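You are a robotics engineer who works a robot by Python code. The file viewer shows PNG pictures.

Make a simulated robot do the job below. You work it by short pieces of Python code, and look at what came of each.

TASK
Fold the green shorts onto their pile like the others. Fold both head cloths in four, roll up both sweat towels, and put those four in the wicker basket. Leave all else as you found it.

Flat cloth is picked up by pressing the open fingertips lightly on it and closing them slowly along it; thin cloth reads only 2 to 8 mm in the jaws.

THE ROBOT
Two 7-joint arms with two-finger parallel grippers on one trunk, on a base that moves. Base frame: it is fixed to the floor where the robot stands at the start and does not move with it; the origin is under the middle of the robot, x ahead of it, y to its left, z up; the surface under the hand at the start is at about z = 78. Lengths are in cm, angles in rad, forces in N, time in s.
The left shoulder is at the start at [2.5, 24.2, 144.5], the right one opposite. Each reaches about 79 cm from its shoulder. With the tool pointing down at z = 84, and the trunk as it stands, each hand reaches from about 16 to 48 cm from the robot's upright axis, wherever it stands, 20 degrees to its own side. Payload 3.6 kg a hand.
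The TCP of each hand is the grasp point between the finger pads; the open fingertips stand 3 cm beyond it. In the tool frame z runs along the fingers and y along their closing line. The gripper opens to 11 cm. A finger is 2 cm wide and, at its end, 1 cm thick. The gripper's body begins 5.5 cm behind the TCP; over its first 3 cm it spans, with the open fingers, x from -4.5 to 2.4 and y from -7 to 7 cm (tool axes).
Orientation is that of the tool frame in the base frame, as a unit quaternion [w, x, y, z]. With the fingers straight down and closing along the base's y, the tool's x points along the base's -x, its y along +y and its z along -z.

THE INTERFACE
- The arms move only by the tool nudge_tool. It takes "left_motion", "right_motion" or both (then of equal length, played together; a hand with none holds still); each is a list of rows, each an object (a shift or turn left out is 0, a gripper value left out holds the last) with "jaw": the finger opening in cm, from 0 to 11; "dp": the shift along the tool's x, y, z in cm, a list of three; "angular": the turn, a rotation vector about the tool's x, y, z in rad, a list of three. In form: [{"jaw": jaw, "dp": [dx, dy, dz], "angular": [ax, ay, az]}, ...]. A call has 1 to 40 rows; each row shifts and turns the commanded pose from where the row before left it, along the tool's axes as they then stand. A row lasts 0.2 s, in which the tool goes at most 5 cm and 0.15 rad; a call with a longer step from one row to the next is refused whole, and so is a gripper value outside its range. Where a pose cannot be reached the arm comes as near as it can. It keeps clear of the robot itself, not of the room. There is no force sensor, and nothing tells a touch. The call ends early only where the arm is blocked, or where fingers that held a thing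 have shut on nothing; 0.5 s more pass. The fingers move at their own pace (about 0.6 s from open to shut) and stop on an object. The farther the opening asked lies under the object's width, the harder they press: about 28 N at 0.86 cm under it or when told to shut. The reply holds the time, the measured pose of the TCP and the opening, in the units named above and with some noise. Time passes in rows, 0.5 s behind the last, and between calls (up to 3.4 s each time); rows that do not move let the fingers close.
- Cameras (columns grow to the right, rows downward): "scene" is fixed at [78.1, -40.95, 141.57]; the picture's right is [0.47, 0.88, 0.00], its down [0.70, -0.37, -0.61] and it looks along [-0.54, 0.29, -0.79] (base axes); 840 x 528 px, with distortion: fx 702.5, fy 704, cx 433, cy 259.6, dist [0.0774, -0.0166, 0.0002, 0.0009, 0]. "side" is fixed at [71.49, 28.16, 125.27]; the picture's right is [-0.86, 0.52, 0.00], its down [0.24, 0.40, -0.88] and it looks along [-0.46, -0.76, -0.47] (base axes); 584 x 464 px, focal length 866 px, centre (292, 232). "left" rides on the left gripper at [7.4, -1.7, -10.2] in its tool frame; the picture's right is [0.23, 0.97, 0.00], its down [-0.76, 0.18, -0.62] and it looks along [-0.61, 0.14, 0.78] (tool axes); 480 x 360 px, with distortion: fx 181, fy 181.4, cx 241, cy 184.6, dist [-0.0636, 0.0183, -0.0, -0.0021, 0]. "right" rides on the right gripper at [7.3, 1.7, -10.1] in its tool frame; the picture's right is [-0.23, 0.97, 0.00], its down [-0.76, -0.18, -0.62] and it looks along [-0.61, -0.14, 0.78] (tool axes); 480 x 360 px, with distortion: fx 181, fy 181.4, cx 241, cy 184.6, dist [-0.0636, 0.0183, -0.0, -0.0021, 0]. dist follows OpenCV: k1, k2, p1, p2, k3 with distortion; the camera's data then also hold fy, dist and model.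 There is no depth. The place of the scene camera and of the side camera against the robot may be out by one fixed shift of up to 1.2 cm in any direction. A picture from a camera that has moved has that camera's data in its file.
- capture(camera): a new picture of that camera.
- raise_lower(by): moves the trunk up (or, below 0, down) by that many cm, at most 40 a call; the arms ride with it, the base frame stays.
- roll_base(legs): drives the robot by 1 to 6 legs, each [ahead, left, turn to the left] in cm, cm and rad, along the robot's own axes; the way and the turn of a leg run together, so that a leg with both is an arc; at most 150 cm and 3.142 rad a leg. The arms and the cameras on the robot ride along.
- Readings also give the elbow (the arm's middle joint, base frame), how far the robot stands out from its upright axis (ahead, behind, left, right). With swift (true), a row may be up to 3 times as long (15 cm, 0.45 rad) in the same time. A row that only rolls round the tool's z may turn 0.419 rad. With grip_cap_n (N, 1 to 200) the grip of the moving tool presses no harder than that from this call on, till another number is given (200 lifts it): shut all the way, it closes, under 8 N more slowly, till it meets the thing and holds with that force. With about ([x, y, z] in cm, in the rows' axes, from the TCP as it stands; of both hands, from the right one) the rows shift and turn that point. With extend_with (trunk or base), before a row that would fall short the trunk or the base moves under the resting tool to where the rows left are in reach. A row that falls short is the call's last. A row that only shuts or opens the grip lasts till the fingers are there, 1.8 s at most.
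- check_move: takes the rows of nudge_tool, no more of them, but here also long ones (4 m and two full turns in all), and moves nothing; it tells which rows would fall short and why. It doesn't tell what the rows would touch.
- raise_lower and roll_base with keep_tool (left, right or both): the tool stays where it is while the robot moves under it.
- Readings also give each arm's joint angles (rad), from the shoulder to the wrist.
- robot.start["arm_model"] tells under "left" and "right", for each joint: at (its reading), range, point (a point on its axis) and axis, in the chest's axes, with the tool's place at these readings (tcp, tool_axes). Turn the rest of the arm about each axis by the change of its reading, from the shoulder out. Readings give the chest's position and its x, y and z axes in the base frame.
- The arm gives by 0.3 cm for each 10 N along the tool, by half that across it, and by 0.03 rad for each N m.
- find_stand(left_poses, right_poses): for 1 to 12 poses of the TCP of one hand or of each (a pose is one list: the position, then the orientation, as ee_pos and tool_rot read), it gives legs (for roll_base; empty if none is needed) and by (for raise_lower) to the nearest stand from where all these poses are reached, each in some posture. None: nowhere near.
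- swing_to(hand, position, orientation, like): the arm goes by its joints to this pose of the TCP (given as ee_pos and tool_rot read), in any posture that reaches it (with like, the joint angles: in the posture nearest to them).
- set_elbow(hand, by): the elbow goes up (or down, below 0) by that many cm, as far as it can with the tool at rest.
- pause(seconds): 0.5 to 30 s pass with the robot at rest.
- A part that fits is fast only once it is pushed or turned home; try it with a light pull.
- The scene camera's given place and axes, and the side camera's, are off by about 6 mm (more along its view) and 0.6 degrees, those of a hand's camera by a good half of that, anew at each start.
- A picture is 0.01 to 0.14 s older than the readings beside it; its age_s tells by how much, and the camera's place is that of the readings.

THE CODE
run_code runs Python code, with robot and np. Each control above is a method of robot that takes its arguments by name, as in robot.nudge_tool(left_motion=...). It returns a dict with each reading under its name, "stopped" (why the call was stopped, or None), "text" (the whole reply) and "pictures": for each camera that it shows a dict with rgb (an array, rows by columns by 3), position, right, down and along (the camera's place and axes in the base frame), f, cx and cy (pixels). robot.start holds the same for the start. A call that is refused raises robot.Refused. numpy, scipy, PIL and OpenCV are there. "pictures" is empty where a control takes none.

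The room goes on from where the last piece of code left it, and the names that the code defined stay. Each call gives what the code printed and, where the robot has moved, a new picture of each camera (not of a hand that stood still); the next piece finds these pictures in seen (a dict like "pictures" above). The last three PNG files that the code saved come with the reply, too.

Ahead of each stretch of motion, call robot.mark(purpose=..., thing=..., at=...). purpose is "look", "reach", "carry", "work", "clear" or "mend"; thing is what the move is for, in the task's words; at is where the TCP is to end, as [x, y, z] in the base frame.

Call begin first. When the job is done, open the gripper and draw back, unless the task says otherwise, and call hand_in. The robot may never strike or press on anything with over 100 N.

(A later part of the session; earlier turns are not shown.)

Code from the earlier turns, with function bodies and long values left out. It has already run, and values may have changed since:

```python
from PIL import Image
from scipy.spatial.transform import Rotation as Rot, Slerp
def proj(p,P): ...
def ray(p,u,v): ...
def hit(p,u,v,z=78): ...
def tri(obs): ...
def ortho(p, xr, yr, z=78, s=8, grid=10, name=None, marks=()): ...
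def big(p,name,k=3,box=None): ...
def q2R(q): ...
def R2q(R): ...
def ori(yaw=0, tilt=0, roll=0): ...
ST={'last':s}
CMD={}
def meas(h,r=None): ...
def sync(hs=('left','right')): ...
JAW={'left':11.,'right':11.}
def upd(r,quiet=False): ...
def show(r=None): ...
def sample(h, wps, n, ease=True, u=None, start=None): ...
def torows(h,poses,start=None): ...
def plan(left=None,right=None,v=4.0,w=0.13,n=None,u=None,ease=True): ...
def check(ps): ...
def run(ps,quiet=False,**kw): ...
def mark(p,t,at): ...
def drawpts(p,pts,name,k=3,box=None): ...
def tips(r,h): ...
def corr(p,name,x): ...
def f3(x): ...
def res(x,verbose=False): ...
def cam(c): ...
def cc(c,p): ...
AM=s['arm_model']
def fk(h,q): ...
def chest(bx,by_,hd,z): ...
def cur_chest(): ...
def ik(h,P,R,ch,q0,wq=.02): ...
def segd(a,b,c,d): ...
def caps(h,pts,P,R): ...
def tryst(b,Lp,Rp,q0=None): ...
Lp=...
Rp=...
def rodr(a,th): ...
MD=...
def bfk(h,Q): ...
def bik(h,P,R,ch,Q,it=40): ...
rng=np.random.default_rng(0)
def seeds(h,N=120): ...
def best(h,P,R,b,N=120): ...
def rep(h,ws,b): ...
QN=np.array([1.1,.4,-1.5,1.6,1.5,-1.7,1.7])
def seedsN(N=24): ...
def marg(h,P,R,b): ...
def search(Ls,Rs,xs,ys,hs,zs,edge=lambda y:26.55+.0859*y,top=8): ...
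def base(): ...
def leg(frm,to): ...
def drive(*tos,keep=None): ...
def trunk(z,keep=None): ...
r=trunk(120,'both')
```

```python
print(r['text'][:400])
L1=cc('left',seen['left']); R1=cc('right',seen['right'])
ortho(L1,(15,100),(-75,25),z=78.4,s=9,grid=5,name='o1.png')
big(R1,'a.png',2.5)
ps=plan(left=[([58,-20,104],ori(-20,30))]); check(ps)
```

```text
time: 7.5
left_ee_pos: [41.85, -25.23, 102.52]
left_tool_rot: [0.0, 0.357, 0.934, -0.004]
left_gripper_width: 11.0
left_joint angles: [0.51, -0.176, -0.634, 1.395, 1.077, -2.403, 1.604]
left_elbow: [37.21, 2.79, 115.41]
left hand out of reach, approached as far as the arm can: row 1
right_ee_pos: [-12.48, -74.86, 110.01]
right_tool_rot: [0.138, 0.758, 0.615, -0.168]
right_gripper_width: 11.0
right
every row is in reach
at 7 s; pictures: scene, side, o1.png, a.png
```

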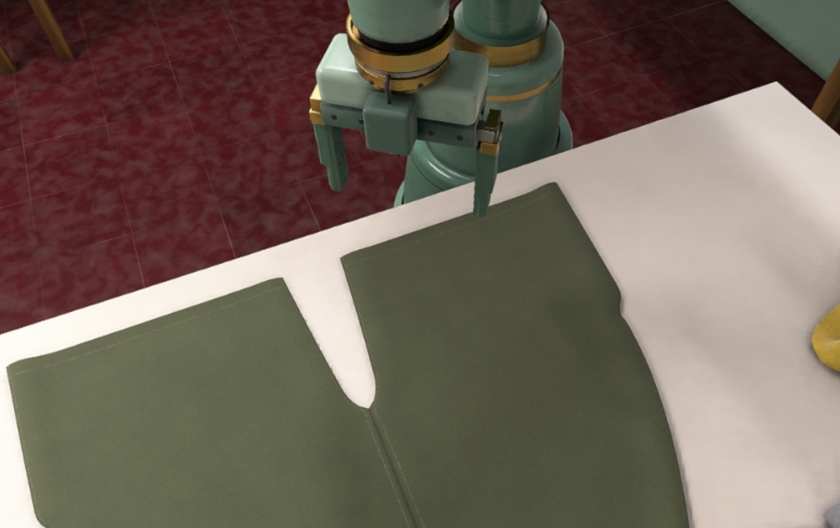

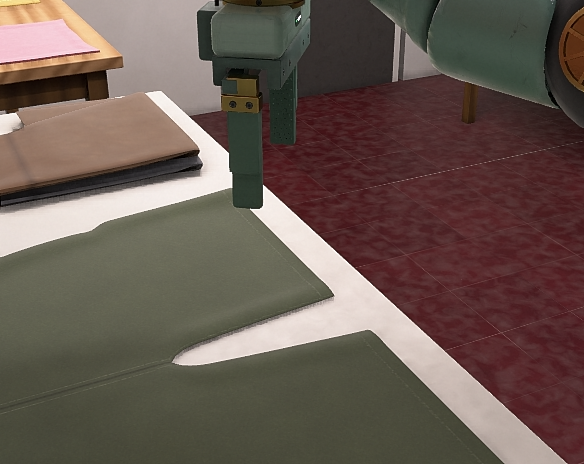

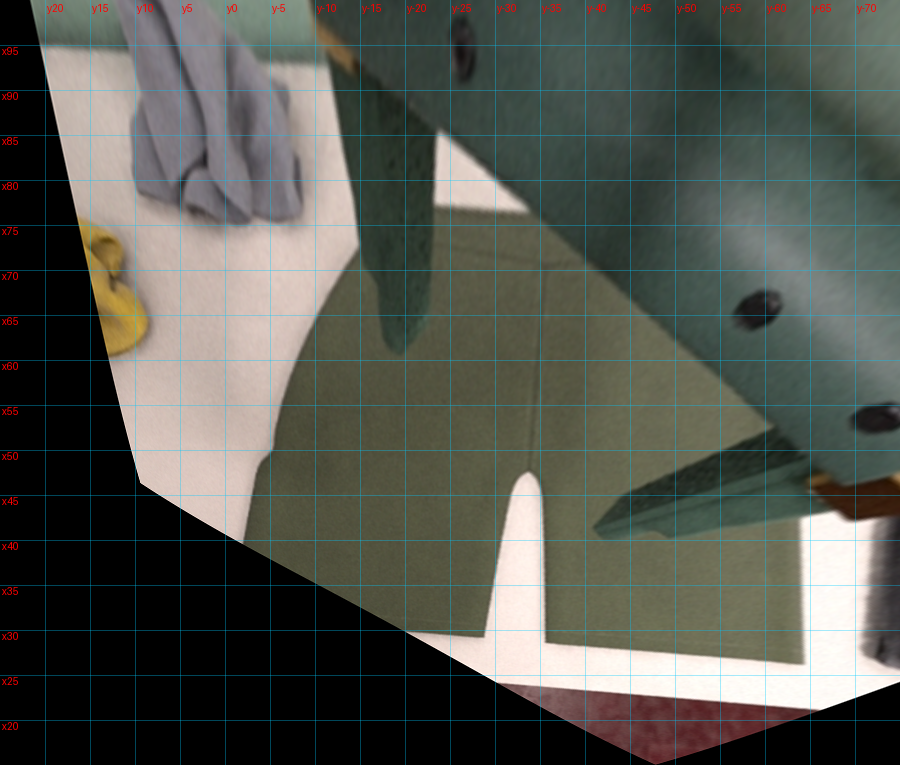

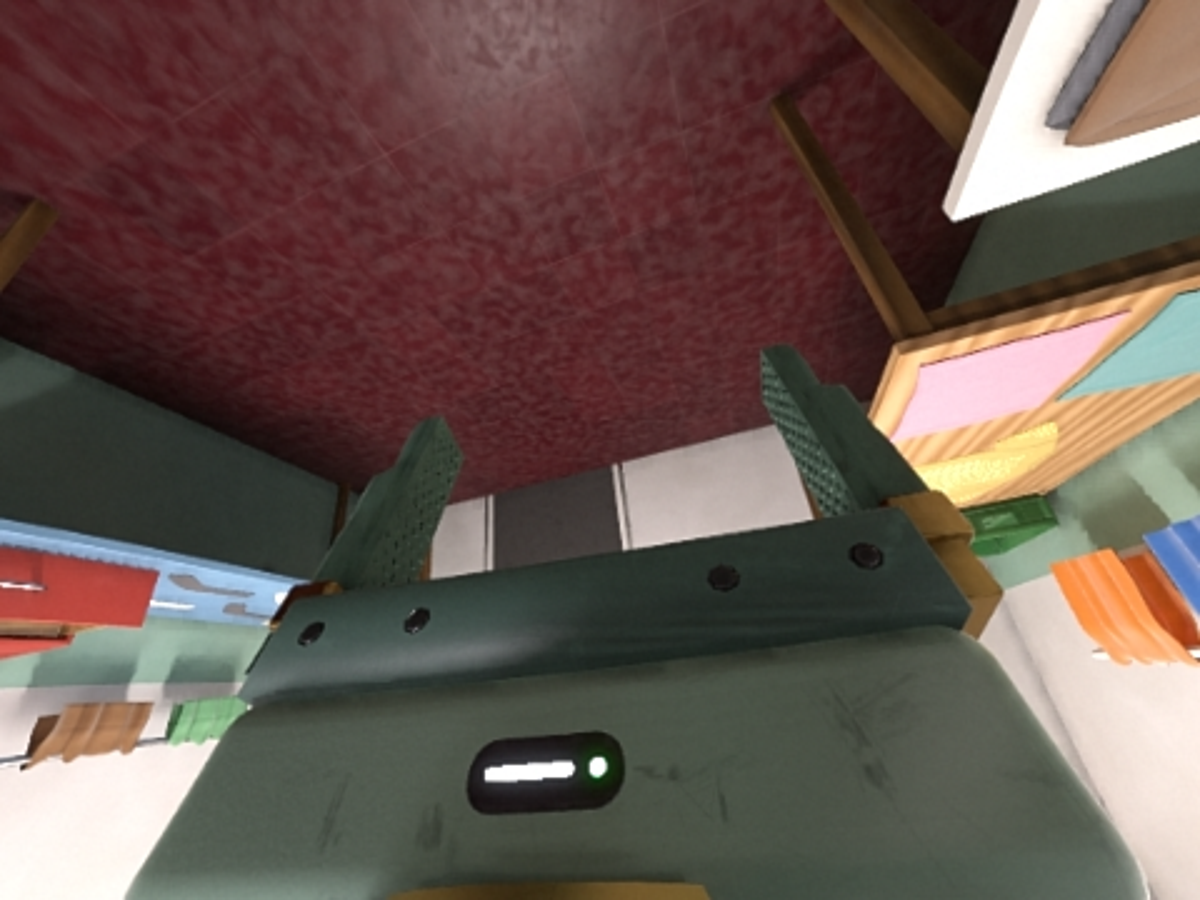

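```python
mark('reach','green shorts',[70,-17.5,91])
ps=plan(left=[([70,-17.5,112],ori(-14,18))])
c=robot.check_move(left_motion=torows('left',ps['left'])); print(c['text'])
run(ps)
def swing(h,P,R,like):
    r=robot.swing_to(hand=h,position=[float(x) for x in P],orientation=R2q(R),like=[float(x) for x in like]); upd(r,True); sync([h]); show(r); return r
b=(11.75,2.9,-42,141.1)
o=best('right',[36.5,-8,112],ori(-8,0),b); print(o[-1][:2])
mark('reach','green shorts',[36.5,-8,91])
swing('right',[36.5,-8,112],ori(-8,0),o[-1][1])
```

```text
every row is in reach
t 10.2 stopped None base [11.74, 2.92, -0.731] chest [12.28, 2.36, 140.85] trunk [-52.2, 24.1] out [62.0, 32.0, 36.0, 79.0]
  left [ 70.04 -17.46 112.05] err [0.04 0.04 0.05] 0.004 jaw 11.0 q [0.768, 0.178, -0.346, 1.365, 0.976, -2.248, 1.546] el [49.99, 7.09, 119.99]
  right [-12.47 -74.84 109.94] err [ 0.01  0.02 -0.07] 0.0 jaw 11.0 q [0.593, 0.513, 1.011, 1.222, 2.375, 1.799, 2.47] el [-2.7, -40.1, 119.81]
(np.float64(0.3573661637321669), array([ 1.1056231 , -0.04406384, -1.52908791,  1.83036444,  1.88794831,
       -2.16532765,  1.98843766]))
t 19.3 stopped None base [11.74, 2.92, -0.731] chest [12.31, 2.4, 140.82] trunk [-52.2, 24.1] out [62.0, 32.0, 36.0, 30.0]
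  left [ 70.05 -17.47 111.99] err [ 0.05  0.03 -0.01] 0.004 jaw 11.0 q [0.768, 0.18, -0.347, 1.365, 0.976, -2.246, 1.546] el [49.99, 7.09, 119.99]
  right [ 36.52  -7.92 111.99] err [0. 0. 0.] 0.0 jaw 11.0 q [1.19, -0.045, -1.573, 1.84, 1.89, -2.084, 1.977] el [21.73, -32.8, 128.71]
at 19 s; pictures: scene, right, left, side
```

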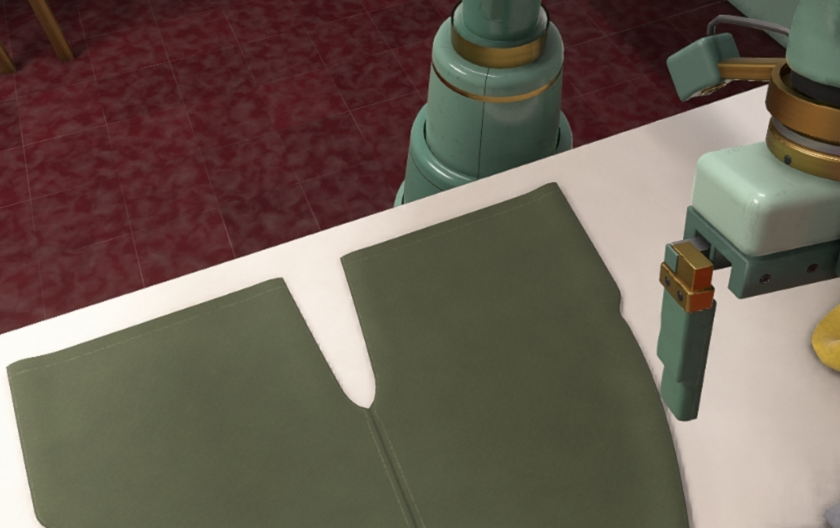

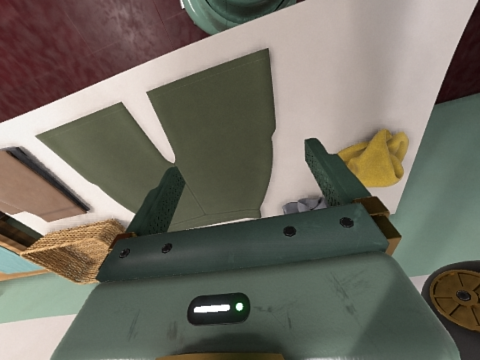

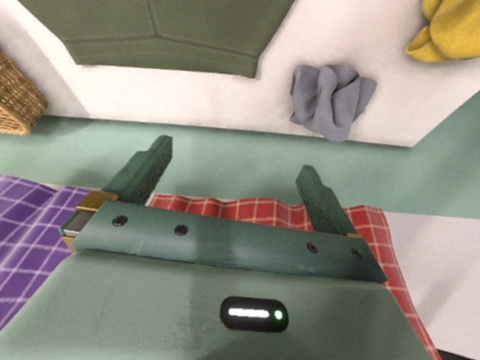

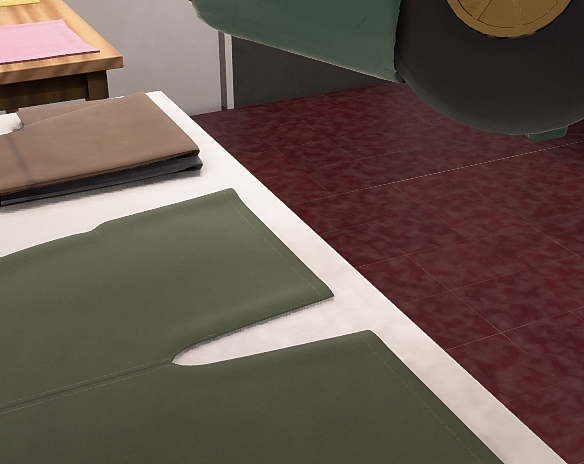

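```python
L2=cc('left',seen['left']); R2=cc('right',seen['right'])
a=ortho(L2,(55,95),(-70,5),z=78.4,s=12,grid=5); b_=ortho(R2,(20,85),(-70,5),z=78.4,s=12,grid=5)
im=Image.new('RGB',(900,1260)); im.paste(a,(0,0)); im.paste(b_,(0,480)); im.save('o1.png')
mark('reach','green shorts',[70,-17.5,91])
r=trunk(120); print(r['chest axes'])
```

```text
t 22.4 stopped None base [11.74, 2.92, -0.731] chest [15.32, -0.32, 120.02] trunk [-31.4, 44.9] out [62.0, 32.0, 35.0, 30.0]
  left [ 70.02 -17.45  91.24] err [0. 0. 0.] 0.0 jaw 11.0 q [0.754, 0.162, -0.278, 1.588, 1.052, -2.452, 1.658] el [50.82, 6.01, 96.18]
  right [36.96 -8.36 89.02] err [0. 0. 0.] 0.0 jaw 11.0 q [1.431, -0.07, -1.749, 1.855, 1.894, -1.761, 1.906] el [25.99, -35.7, 110.91]
[[0.7372, -0.6619, -0.1356], [0.668, 0.7441, -0.0001], [0.1009, -0.0905, 0.9908]]
at 22 s; pictures: scene, right, left, side, o1.png
```

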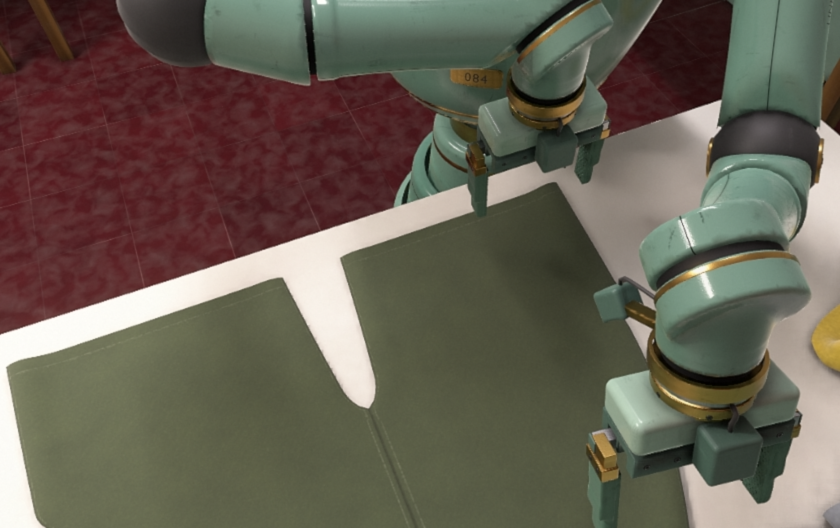

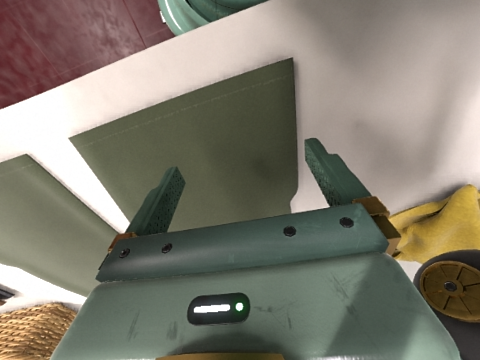

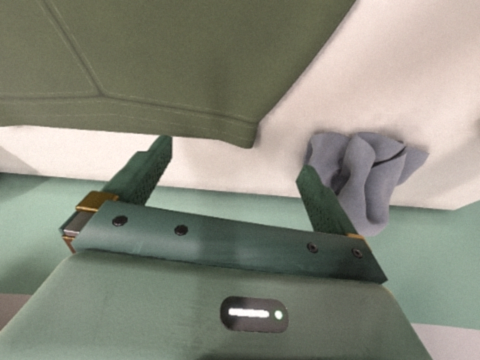

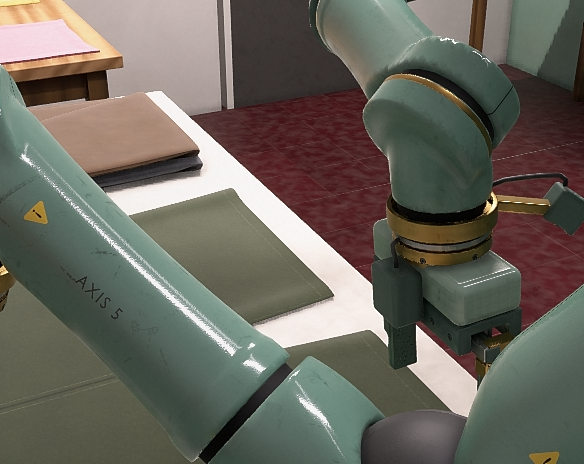

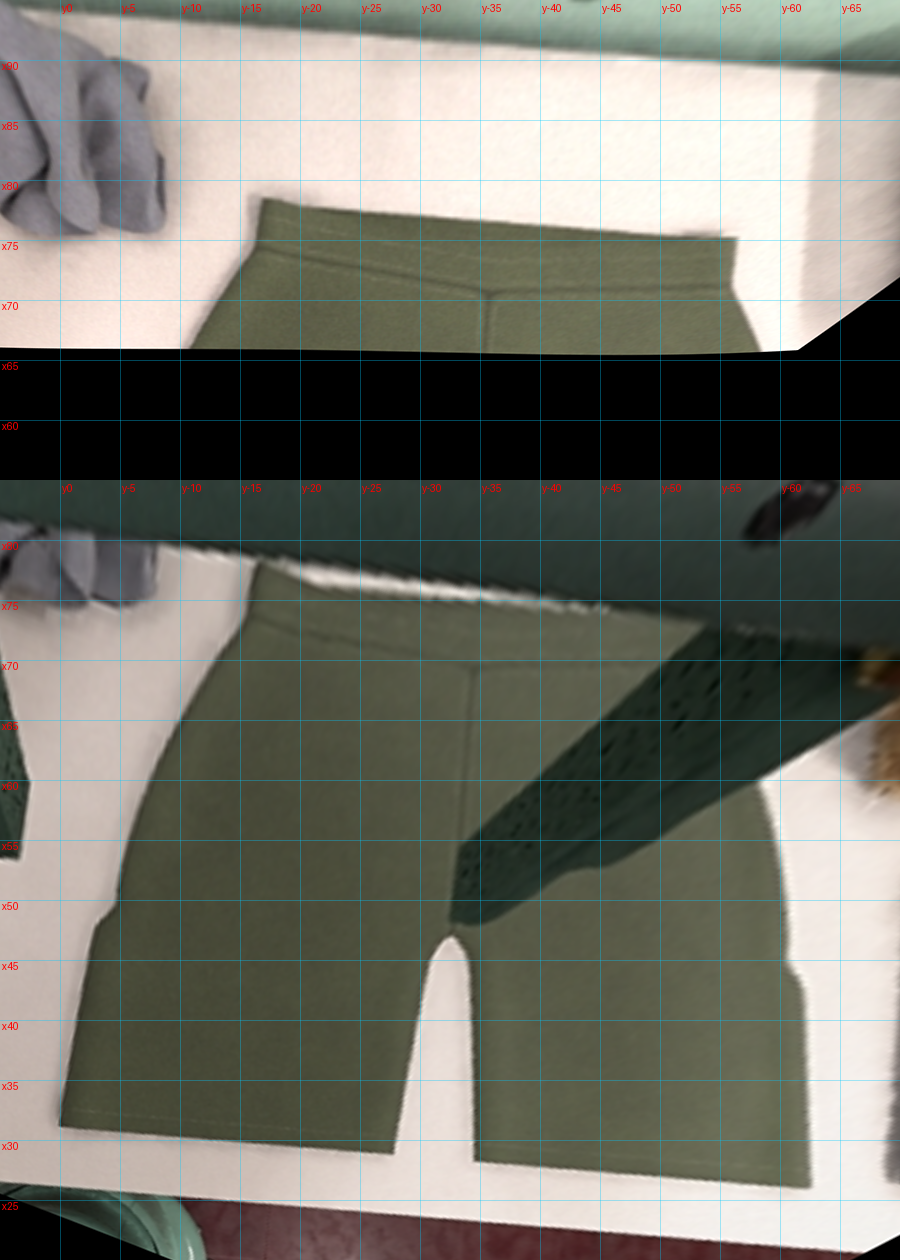

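```python
L3=cc('left',seen['left']); R3=cc('right',seen['right'])
print('waist corner',tri([(L2,254.5,77),(L3,250.5,148.5)]), 'band',hit(L3,258,122,78.6))
print('hem corner',hit(R3,292.5,57.5,78.4),'edge',hit(R3,296,120,78.4),hit(R3,298,180,78.4))
print(meas('right')[1].apply([0,0,1]),meas('left')[1].apply([0,0,1]))
GL=np.array([73.0,-19.3,81.5]); OL=ori(-8,12); GR=np.array([36.0,-4.7,81.5]); OR=ori(-8,0)
ps=plan(left=[(GL+[0,0,3],OL,5),(GL,OL),(GL+[0,-2.5,0],OL),([73,-24,88],ori(-8,15)),([72.5,-29,92],ori(-6,20))],right=[(GR+[0,0,3],OR,5),(GR,OR),(GR+[0,-2.5,0],OR),([35.5,-12,93],ori(-8,5)),([35,-22,99],ori(-6,10))])
c=check(ps)
```

```text
waist corner (array([ 77.34817114, -16.88833947,  80.37904493]), [np.float64(0.03137423369545453), np.float64(0.031374233695459254)]) band [ 74.28099717 -16.0578988   78.6       ]
hem corner [3.13134538e+01 7.81241322e-03 7.84000000e+01] edge [37.61486268 -1.06228762 78.4       ] [46.07346529 -2.59146594 78.4       ]
[-0.067572    0.06485759 -0.9956041 ] [ 0.30109971 -0.07667558 -0.95050503]
right hand would fall short: row 1, 2, 3 (row 1: the arm would meet the robot's body; short by 0.7 cm and 0.0 rad; another posture of the arm reaches the last pose; with extend_with the robot looks for a place from which the rows are in reach)
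at 22 s; pictures: scene, side
```

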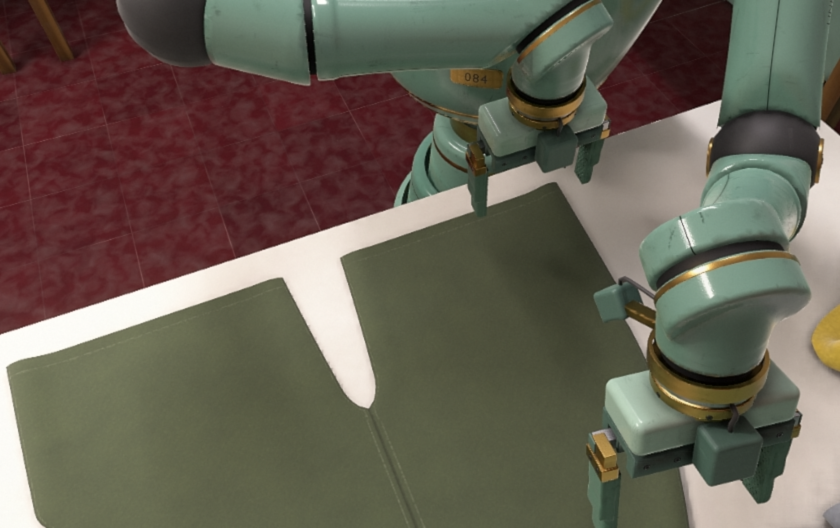

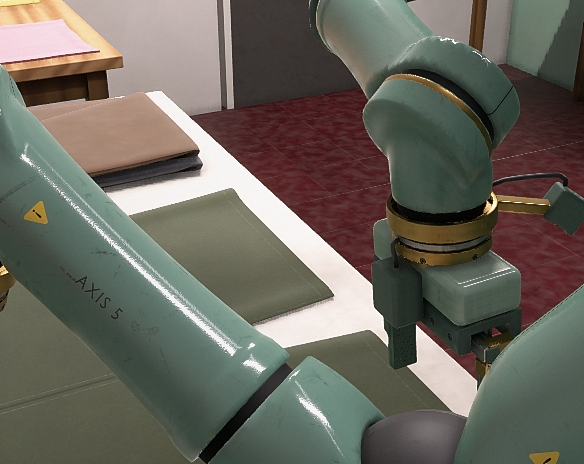

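```python
def chest(bx,by_,hd,z):
    pit=np.interp(z,[90,120,141,144.5,170],[.30,.136,.021,.0136,0]); off=np.interp(z,[90,120,141,144.5,170],[10.5,4.8,.75,.65,.2])
    R=Rot.from_euler('z',hd); return np.array([bx,by_,z])+R.apply([off,0,0]),R*Rot.from_euler('y',pit)
def reach(h,P,R,b):
    cp,cR=chest(b[0],b[1],np.radians(b[2]),b[3]); sh=cp+cR.apply(AM[h]['point'][1]); wr=np.array(P)+R.apply([0,0,-19]); return np.linalg.norm(wr-sh)
def bodyd(P,R,b,h):
    cp,cR=chest(b[0],b[1],np.radians(b[2]),b[3]); sg=-1 if h=='left' else 1
    c=cR.inv().apply(np.array(P)+R.apply([7.4,1.7*sg,-10.2])-cp); w=cR.inv().apply(np.array(P)+R.apply([0,0,-19])-cp)
    return np.round(c),np.round(w)
print('now',bodyd(*meas('right'),(11.74,2.92,-41.9,120),'right'))
for b in [(11.74,2.92,-41.9,120),(7,6,-42,120),(6,4,-42,120),(6,8,-45,120),(5,2,-42,120),(4,3,-42,120)]:
    print(b,[round(reach('left',P,R,b),1) for P,R in[(GL,OL),([72.5,-27,91],ori(-6,22))]],bodyd(GR,OR,b,'right'),bodyd([35.5,-12,93],ori(-8,5),b,'right'),round(marg('right',GR,OR,b),2))
for b in [(6,-30,-42,120),(6,-33,-40,120),(5,-28,-45,120)]:
    print(b,[round(reach('left',P,R,b),1) for P,R in[([70.5,-57,82],ori(3,18))]],bodyd([34,-40,99],ori(-4,8),b,'right'),round(marg('right',[34,-40,99],ori(-4,8),b),2))
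```

```text
now (array([ 18.,   6., -18.]), array([25.,  8., -9.]))
(11.74, 2.92, -41.9, 120) [np.float64(54.2), np.float64(54.8)] (array([ 15.,   8., -27.]), array([ 21.,  11., -17.])) (array([ 17.,   2., -15.]), array([22.,  4., -5.])) 0.29
(7, 6, -42, 120) [np.float64(59.3), np.float64(60.0)] (array([ 21.,   9., -26.]), array([ 26.,  11., -16.])) (array([ 23.,   2., -15.]), array([28.,  5., -4.])) 0.28
(6, 4, -42, 120) [np.float64(58.8), np.float64(59.1)] (array([ 20.,  11., -26.]), array([ 26.,  14., -16.])) (array([ 22.,   5., -15.]), array([27.,  7., -4.])) 0.21
(6, 8, -45, 120) [np.float64(60.1), np.float64(60.9)] (array([ 22.,   9., -26.]), array([ 28.,  12., -16.])) (array([ 25.,   3., -14.]), array([30.,  6., -4.])) 0.25
(5, 2, -42, 120) [np.float64(58.3), np.float64(58.3)] (array([ 19.,  13., -26.]), array([ 25.,  16., -16.])) (array([ 22.,   7., -15.]), array([27.,  9., -4.])) 0.14
(4, 3, -42, 120) [np.float64(59.6), np.float64(59.7)] (array([ 21.,  13., -26.]), array([ 27.,  16., -16.])) (array([ 23.,   7., -14.]), array([28.,  9., -4.])) 0.14
(6, -30, -42, 120) [np.float64(58.8)] (array([ 16.,   7., -10.]), array([21., 10.,  1.])) 0.26
(6, -33, -40, 120) [np.float64(57.5)] (array([ 15.,   9., -10.]), array([19., 11.,  0.])) 0.19
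(5, -28, -45, 120) [np.float64(59.6)] (array([ 18.,   8., -10.]), array([22., 10.,  1.])) 0.26
at 22 s; pictures: none, as the robot has not moved
```

```python
def chk(h,wps,**k):
    ps=plan(**{h:wps},**k); n=len(ps[h])
    if n>40:
        idx=np.unique(np.round(np.linspace(0,n-1,40)).astype(int)); ps={h:[ps[h][i] for i in idx]}
    return f'n{n} '+robot.check_move(**{h+'_motion':torows(h,ps[h])})['text'][:150]
p,R=CMD['right']
for d in [(0,0,-7.5),(0,0,3),(0,0,8),(-2,0,0),(0,2,0),(0,-4,0),(2,2,0),(2,4,0),(-3,-3,0)]:
    print(d,chk('right',[(p+d,R)],v=1))
for yw,tl in [(-8,0),(-8,-6),(10,0),(-25,0)]:
  for x in (36,38,40):
    print(yw,tl,x,chk('right',[([x+1,-7,85],ori(yw,min(tl,-3))),([x,-4.7,81.3],ori(yw,tl))],v=1))
```

```text
(0, 0, -7.5) n11 every row is in reach
(0, 0, 3) n5 right hand would fall short: row 2, 3, 4, 5 (row 2: the arm would meet the robot's body; short by 0.8 cm and 0.0 rad; the last pose is in reach with t
(0, 0, 8) n11 right hand would fall short: row 2, 3, 4, 5, 6, 7, 8, 9, 10 (row 2: the arm would meet the robot's body; short by 0.6 cm and 0.0 rad; the last pose is
(-2, 0, 0) n2 right hand would fall short: row 1, 2 (row 1: the arm would meet the robot's body; short by 1.0 cm and 0.0 rad; the last pose is in reach with the tru
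(0, 2, 0) n2 right hand would fall short: row 1, 2 (row 1: the arm would meet the robot's body; short by 1.0 cm and 0.0 rad; the last pose is in reach with the tru
(0, -4, 0) n6 every row is in reach
(2, 2, 0) n4 every row is in reach
(2, 4, 0) n6 every row is in reach
(-3, -3, 0) n6 right hand would fall short: row 2, 3, 4, 5, 6 (row 2: the arm would meet the robot's body; short by 0.9 cm and 0.0 rad; the last pose is in reach wit
-8 0 36 n12 every row is in reach
-8 0 38 n13 every row is in reach
-8 0 40 n15 every row is in reach
-8 -6 36 n12 every row is in reach
-8 -6 38 n13 every row is in reach
-8 -6 40 n15 every row is in reach
10 0 36 n19 every row is in reach
10 0 38 n19 every row is in reach
10 0 40 n19 every row is in reach
-25 0 36 n18 every row is in reach
-25 0 38 n18 every row is in reach
-25 0 40 n18 every row is in reach
at 22 s; pictures: scene, side
```

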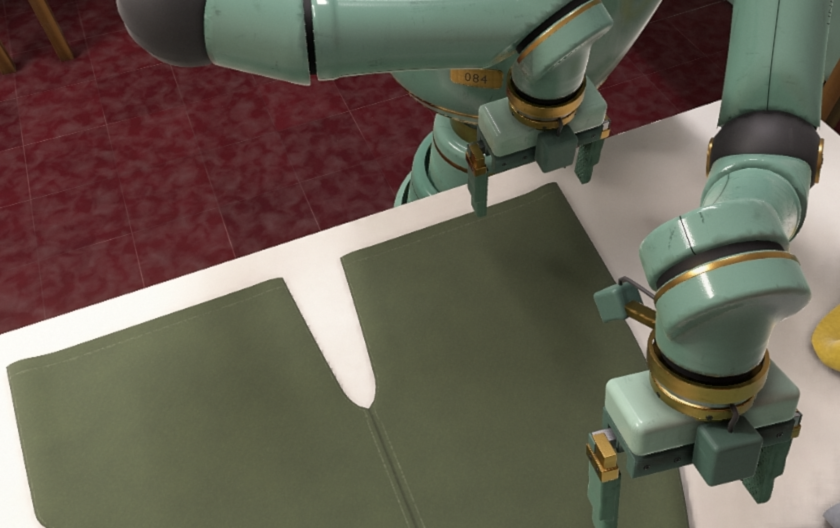

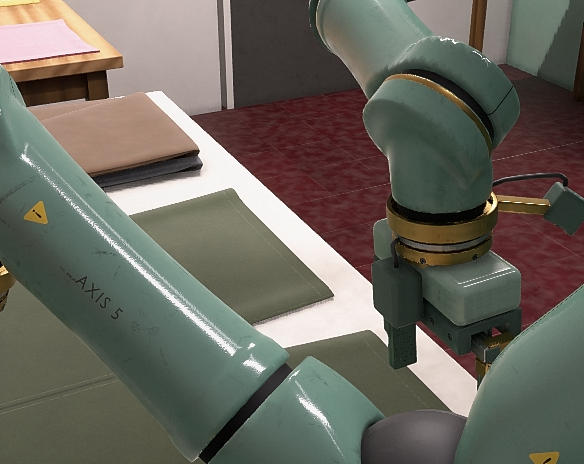

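```python
GL=np.array([73.0,-19.2,82.0]); OL=ori(-8,10); GR=np.array([36.0,-4.3,81.7]); OR=ori(-8,0)
mark('reach','green shorts',GR)
ps=plan(left=[(GL+[-.5,0,3.5],OL,5),(GL,OL)],right=[([37,-6.5,85],ori(-8,-3),5.5),(GR,OR,5)],v=2.5)
c=check(ps)
if 'every' in c['text']:
    run(ps)
    def touch(hs,step=.25,give=.13,maxd=1.6,base_err=None):
        e0=base_err or {h:0. for h in hs}; act=list(hs); tot=0
        while act and tot<maxd-1e-6:
            run({h:[(CMD[h][0]-[0,0,step],CMD[h][1],JAW[h])] for h in act},quiet=True); tot+=step
            for h in list(act):
                e=meas(h)[0][2]-CMD[h][0][2]; print(h,'cmd',round(CMD[h][0][2],2),'meas',meas(h)[0],'give',round(e,2),end=' ; ')
                if e-e0[h]>give: act.remove(h)
            print()
    touch(['left','right'],step=.35,give=.14,maxd=1.75)
```

```text
every row is in reach
t 24.3 stopped None base [11.74, 2.92, -0.731] chest [15.36, -0.35, 120.0] trunk [-31.4, 44.9] out [65.0, 32.0, 35.0, 30.0]
  left [ 73.05 -19.27  81.95] err [ 0.05 -0.07 -0.05] 0.007 jaw 4.97 q [0.866, 0.169, -0.37, 1.087, 0.894, -1.99, 1.473] el [52.59, 4.4, 98.5]
  right [35.95 -4.36 81.68] err [-0.05 -0.06 -0.02] 0.008 jaw 4.95 q [1.283, -0.199, -1.916, 1.747, 1.634, -1.696, 1.977] el [26.59, -31.09, 106.51]
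left cmd 81.65 meas [ 72.99 -19.25  81.64] give -0.01 ; right cmd 81.35 meas [35.98 -4.38 81.29] give -0.06 ; 
left cmd 81.3 meas [ 73.02 -19.21  81.57] give 0.27 ; right cmd 81.0 meas [35.95 -4.35 81.2 ] give 0.2 ;
at 25 s; pictures: scene, right, left, side
```

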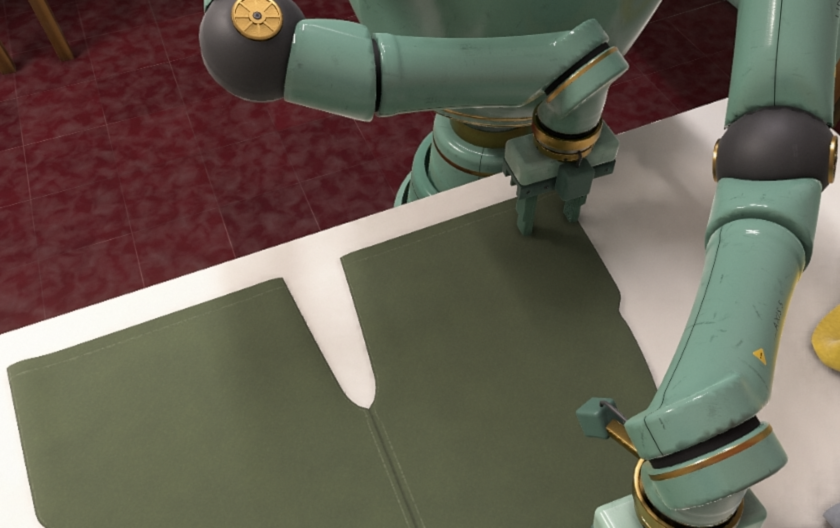

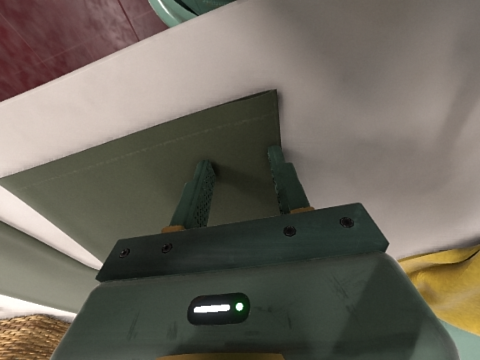

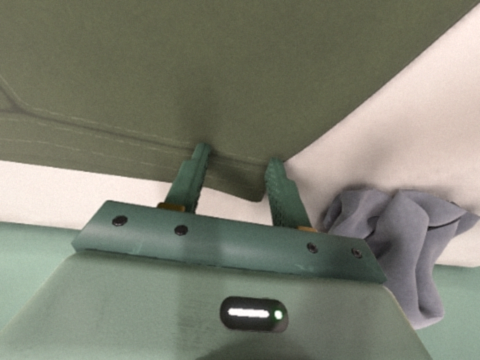

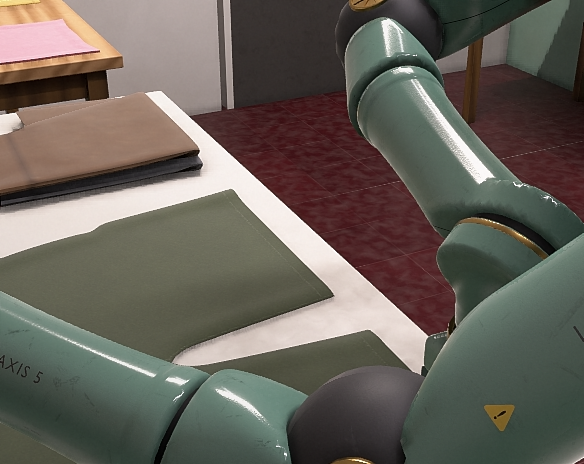

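```python
def pinch(shift,n=10,lift=0.0,**kw):
    # shift: {hand: total xyz shift while the jaws close}
    ps={}
    for h,d in shift.items():
        p,R=CMD[h]; j0=JAW[h]
        ps[h]=[(p+np.array(d,float)*(i/n),R,j0*(1-i/n)) for i in range(1,n+1)]
        ps[h]+=[(ps[h][-1][0],R,0.)]*2
    return run(ps,**kw)
mark('work','green shorts',CMD['right'][0]+[-.3,-2.3,0])
pinch({h:CMD[h][1].apply([0,-2.3,0]) for h in('left','right')})
big(cam('right'),'a.png',4,(140,60,360,230)); big(cam('left'),'b.png',4,(130,80,350,250))
```

```text
t 27.8 stopped None base [11.74, 2.92, -0.731] chest [15.26, -0.26, 120.02] trunk [-31.4, 44.9] out [66.0, 32.0, 34.0, 30.0]
  left [ 72.72 -21.38  81.66] err [0.04 0.1  0.36] 0.009 jaw 0.88 q [0.92, 0.126, -0.4, 0.977, 0.848, -1.916, 1.461] el [52.52, 2.49, 99.59]
  right [35.63 -6.5  81.19] err [-0.05  0.08  0.19] 0.009 jaw 1.01 q [1.278, -0.129, -1.911, 1.785, 1.602, -1.695, 1.946] el [25.5, -32.91, 106.11]
at 28 s; pictures: scene, right, left, side, a.png, b.png
```

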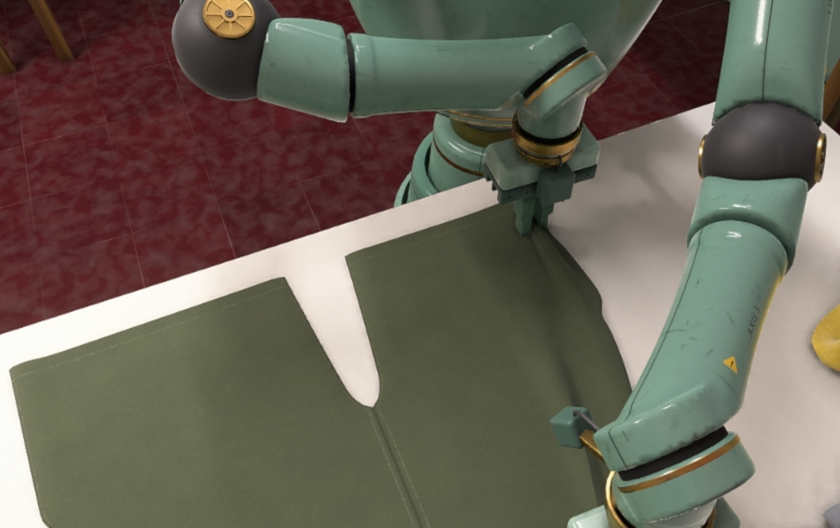

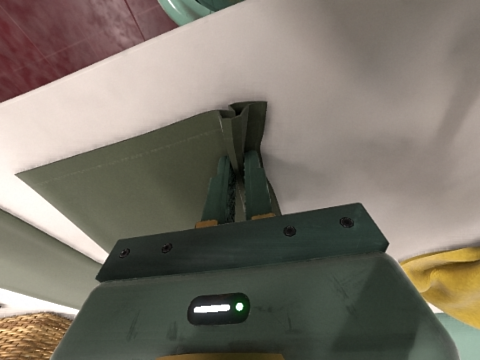

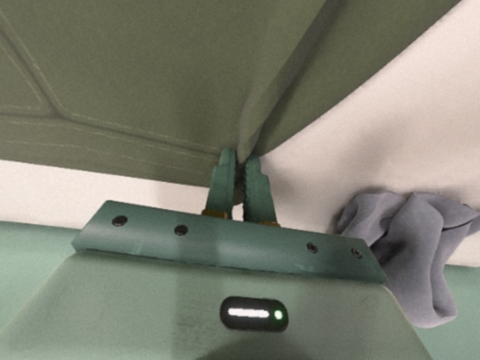

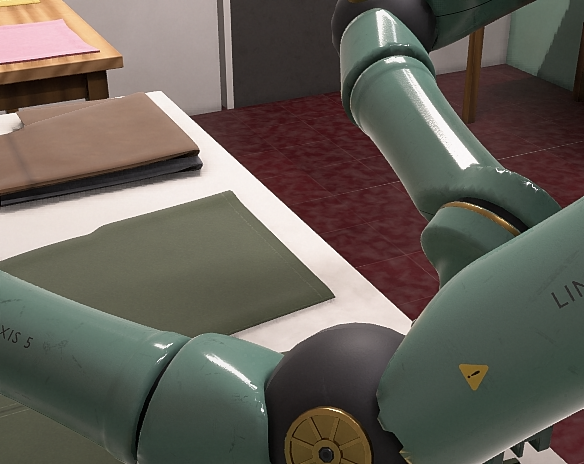

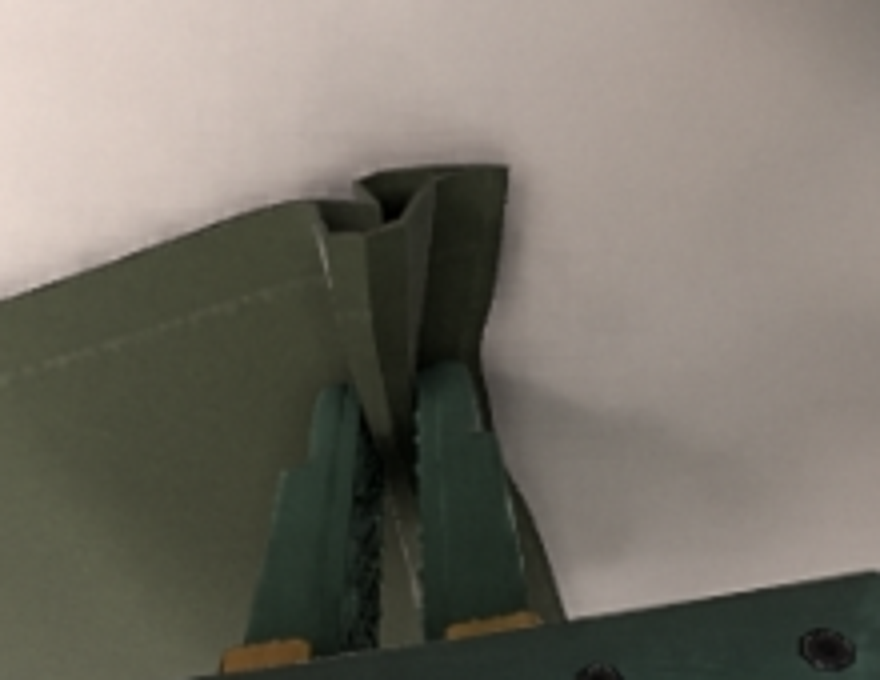

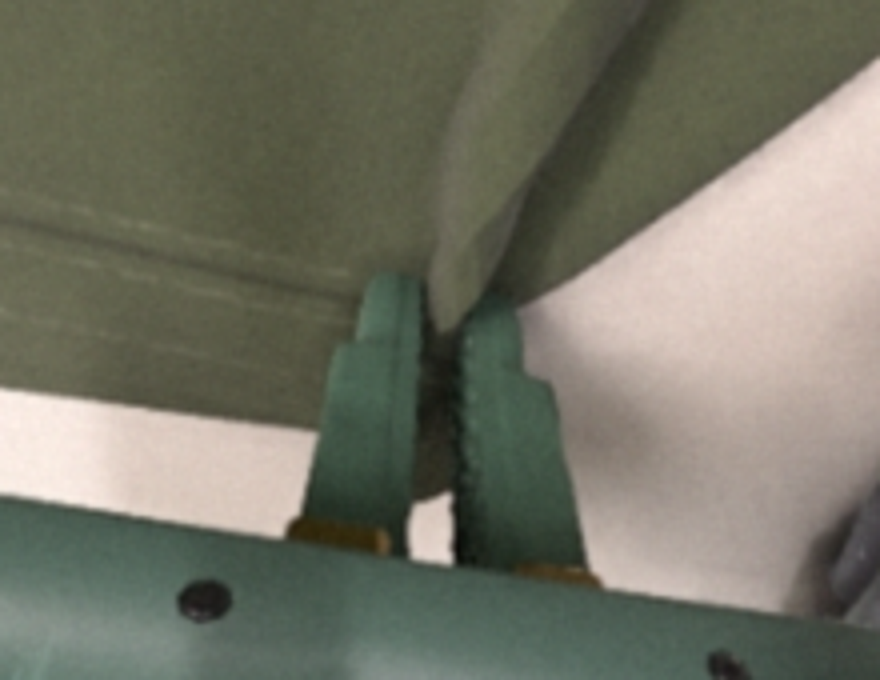

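```python
mark('work','green shorts',[34.8,-30,102])
ps=plan(left=[([72.6,-22.8,85.5],ori(-8,12)),([72.5,-24.8,89],ori(-7,16)),([72.3,-27.3,91.8],ori(-6,20))],right=[([36.3,-11.5,88.5],ori(-8,-2)),([36,-20,97],ori(-7,0)),([34.8,-30,102],ori(-5,4))],v=2.5)
c=check(ps)
if 'every' in c['text']: run(ps)
```

```text
every row is in reach
t 32.1 stopped None base [11.74, 2.92, -0.731] chest [15.37, -0.39, 119.97] trunk [-31.4, 44.9] out [69.0, 32.0, 30.0, 44.0]
  left [ 72.25 -27.36  91.79] err [-0.05 -0.06 -0.01] 0.004 jaw 0.85 q [1.066, 0.021, -0.436, 1.035, 0.796, -2.096, 1.658] el [52.31, -1.88, 103.22]
  right [ 34.85 -30.01 101.98] err [ 0.05 -0.01 -0.02] 0.006 jaw 0.88 q [1.724, 0.567, -1.546, 2.119, 2.152, -1.888, 1.515] el [11.79, -48.88, 120.3]
at 32 s; pictures: scene, right, left, side
```

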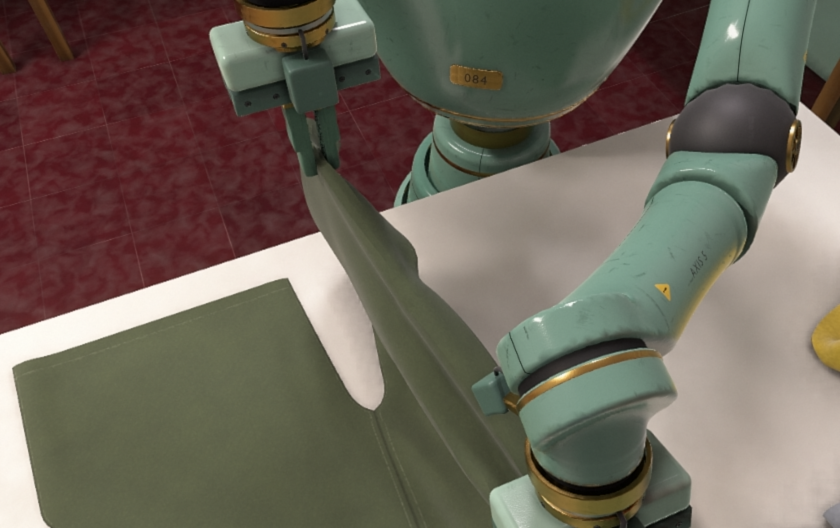

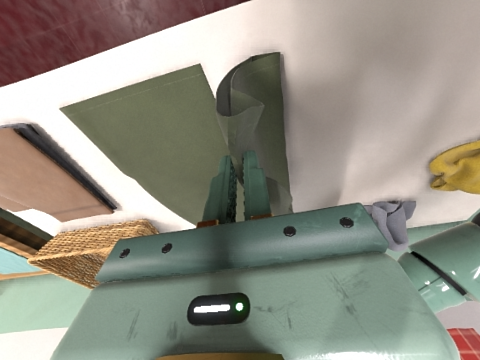

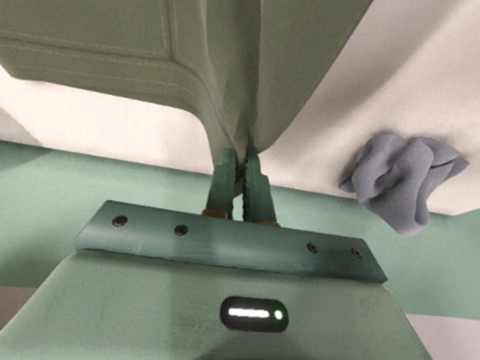

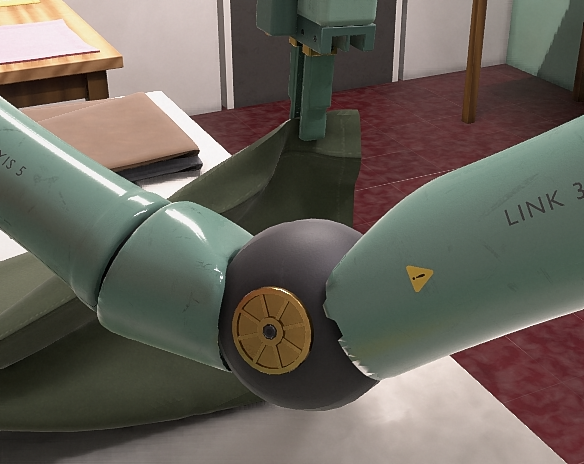

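```python
mark('work','green shorts',[32.5,-53,92])
b=base(); drive((b[0]-1.2,b[1]-15,np.degrees(b[2])))
ps=plan(left=[([71.2,-45.3,88.3],ori(-3,24,3))],right=[([33.2,-49.5,97.5],ori(-3,4,8)),([32.5,-53,92],ori(-2,4,16))],v=2.5)
c=check(ps)
if 'every' in c['text']: run(ps)
```

```text
t 34.5 stopped None base [10.41, -12.13, -0.732] chest [14.13, -15.4, 119.97] trunk [-31.3, 45.0] out [69.0, 32.0, 30.0, 44.0]
  left [ 70.99 -42.44  91.7 ] err [0. 0. 0.] 0.0 jaw 0.85 q [1.066, 0.021, -0.436, 1.035, 0.796, -2.096, 1.658] el [51.09, -16.9, 103.2]
  right [ 33.56 -45.03 101.97] err [0. 0. 0.] 0.0 jaw 0.88 q [1.726, 0.565, -1.546, 2.121, 2.152, -1.888, 1.517] el [10.6, -63.81, 120.3]
every row is in reach
t 36.6 stopped None base [10.41, -12.11, -0.732] chest [14.13, -15.3, 119.96] trunk [-31.3, 45.0] out [71.0, 32.0, 30.0, 51.0]
  left [ 71.19 -45.24  88.4 ] err [-0.01  0.06  0.1 ] 0.002 jaw 0.85 q [1.171, -0.059, -0.576, 0.698, 0.635, -1.812, 1.642] el [50.21, -19.92, 106.01]
  right [ 32.47 -52.88  91.97] err [-0.03  0.12 -0.03] 0.006 jaw 0.88 q [1.337, 0.787, -1.401, 1.871, 2.03, -1.663, 0.853] el [2.7, -64.6, 111.5]
at 37 s; pictures: scene, right, left, side
```

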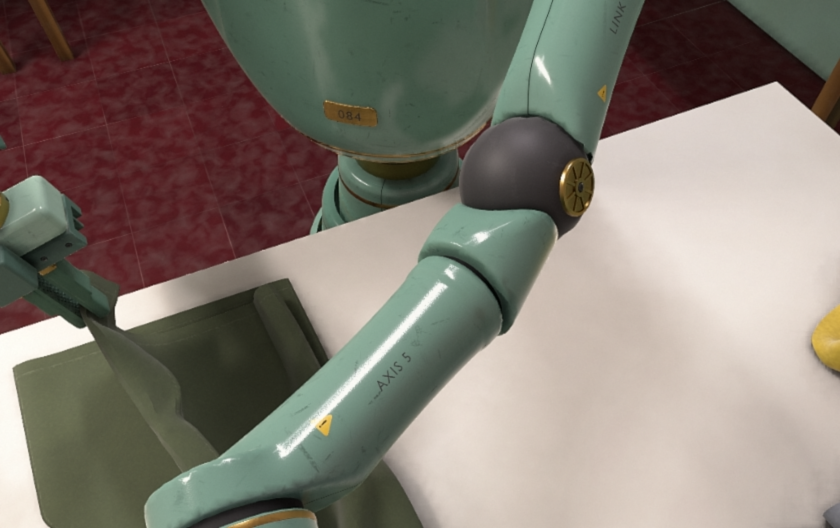

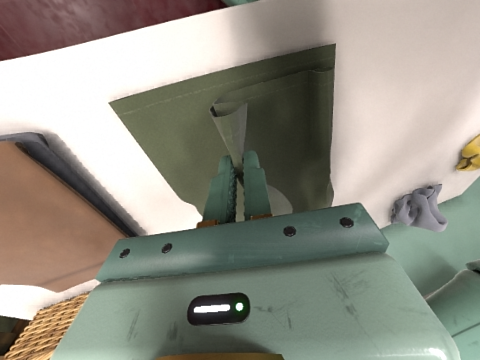

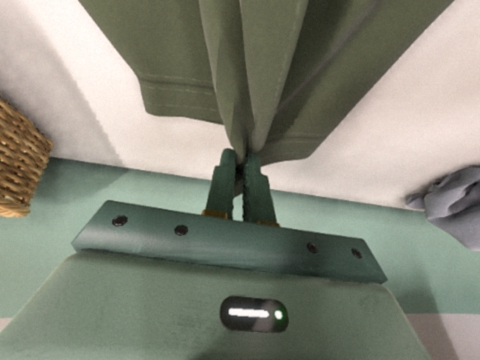

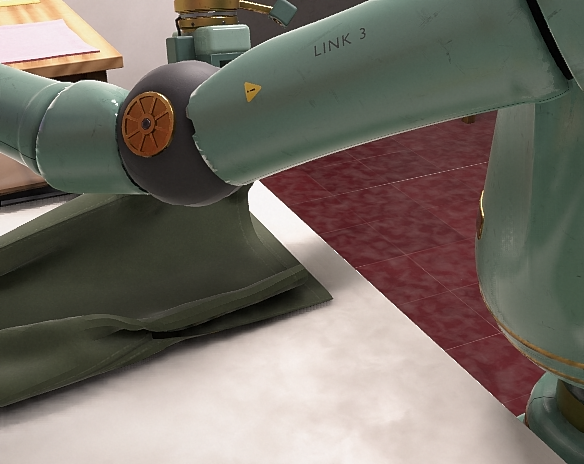

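```python
mark('work','green shorts',[32.5,-53,92])
r=drive((5,-36,-42),keep='both'); print([l for l in r['text'].split('\n') if 'reach' in l or 'short' in l])
R4=cam('right'); L4=cam('left'); big(R4,'a.png',4,(90,20,370,230)); big(cam('side'),'b.png',2.5,(0,140,400,440))
ortho(L4,(55,85),(-70,-20),z=78.6,s=16,grid=5,name='o1.png')
```

```text
t 42.2 stopped None base [5.18, -35.73, -0.733] chest [8.62, -39.21, 119.98] trunk [-31.3, 45.0] out [59.0, 30.0, 44.0, 33.0]
  left [ 71.14 -45.12  88.35] err [0. 0. 0.] 0.0 jaw 0.85 q [0.635, 0.431, -0.213, 1.607, 0.941, -2.194, 1.564] el [46.6, -24.1, 95.99]
  right [ 32.49 -52.95  92.02] err [0. 0. 0.] 0.0 jaw 0.88 q [1.374, 0.213, -1.571, 1.969, 1.798, -1.62, 1.534] el [13.2, -80.9, 109.49]
[]
at 42 s; pictures: scene, side, a.png, b.png, o1.png
```

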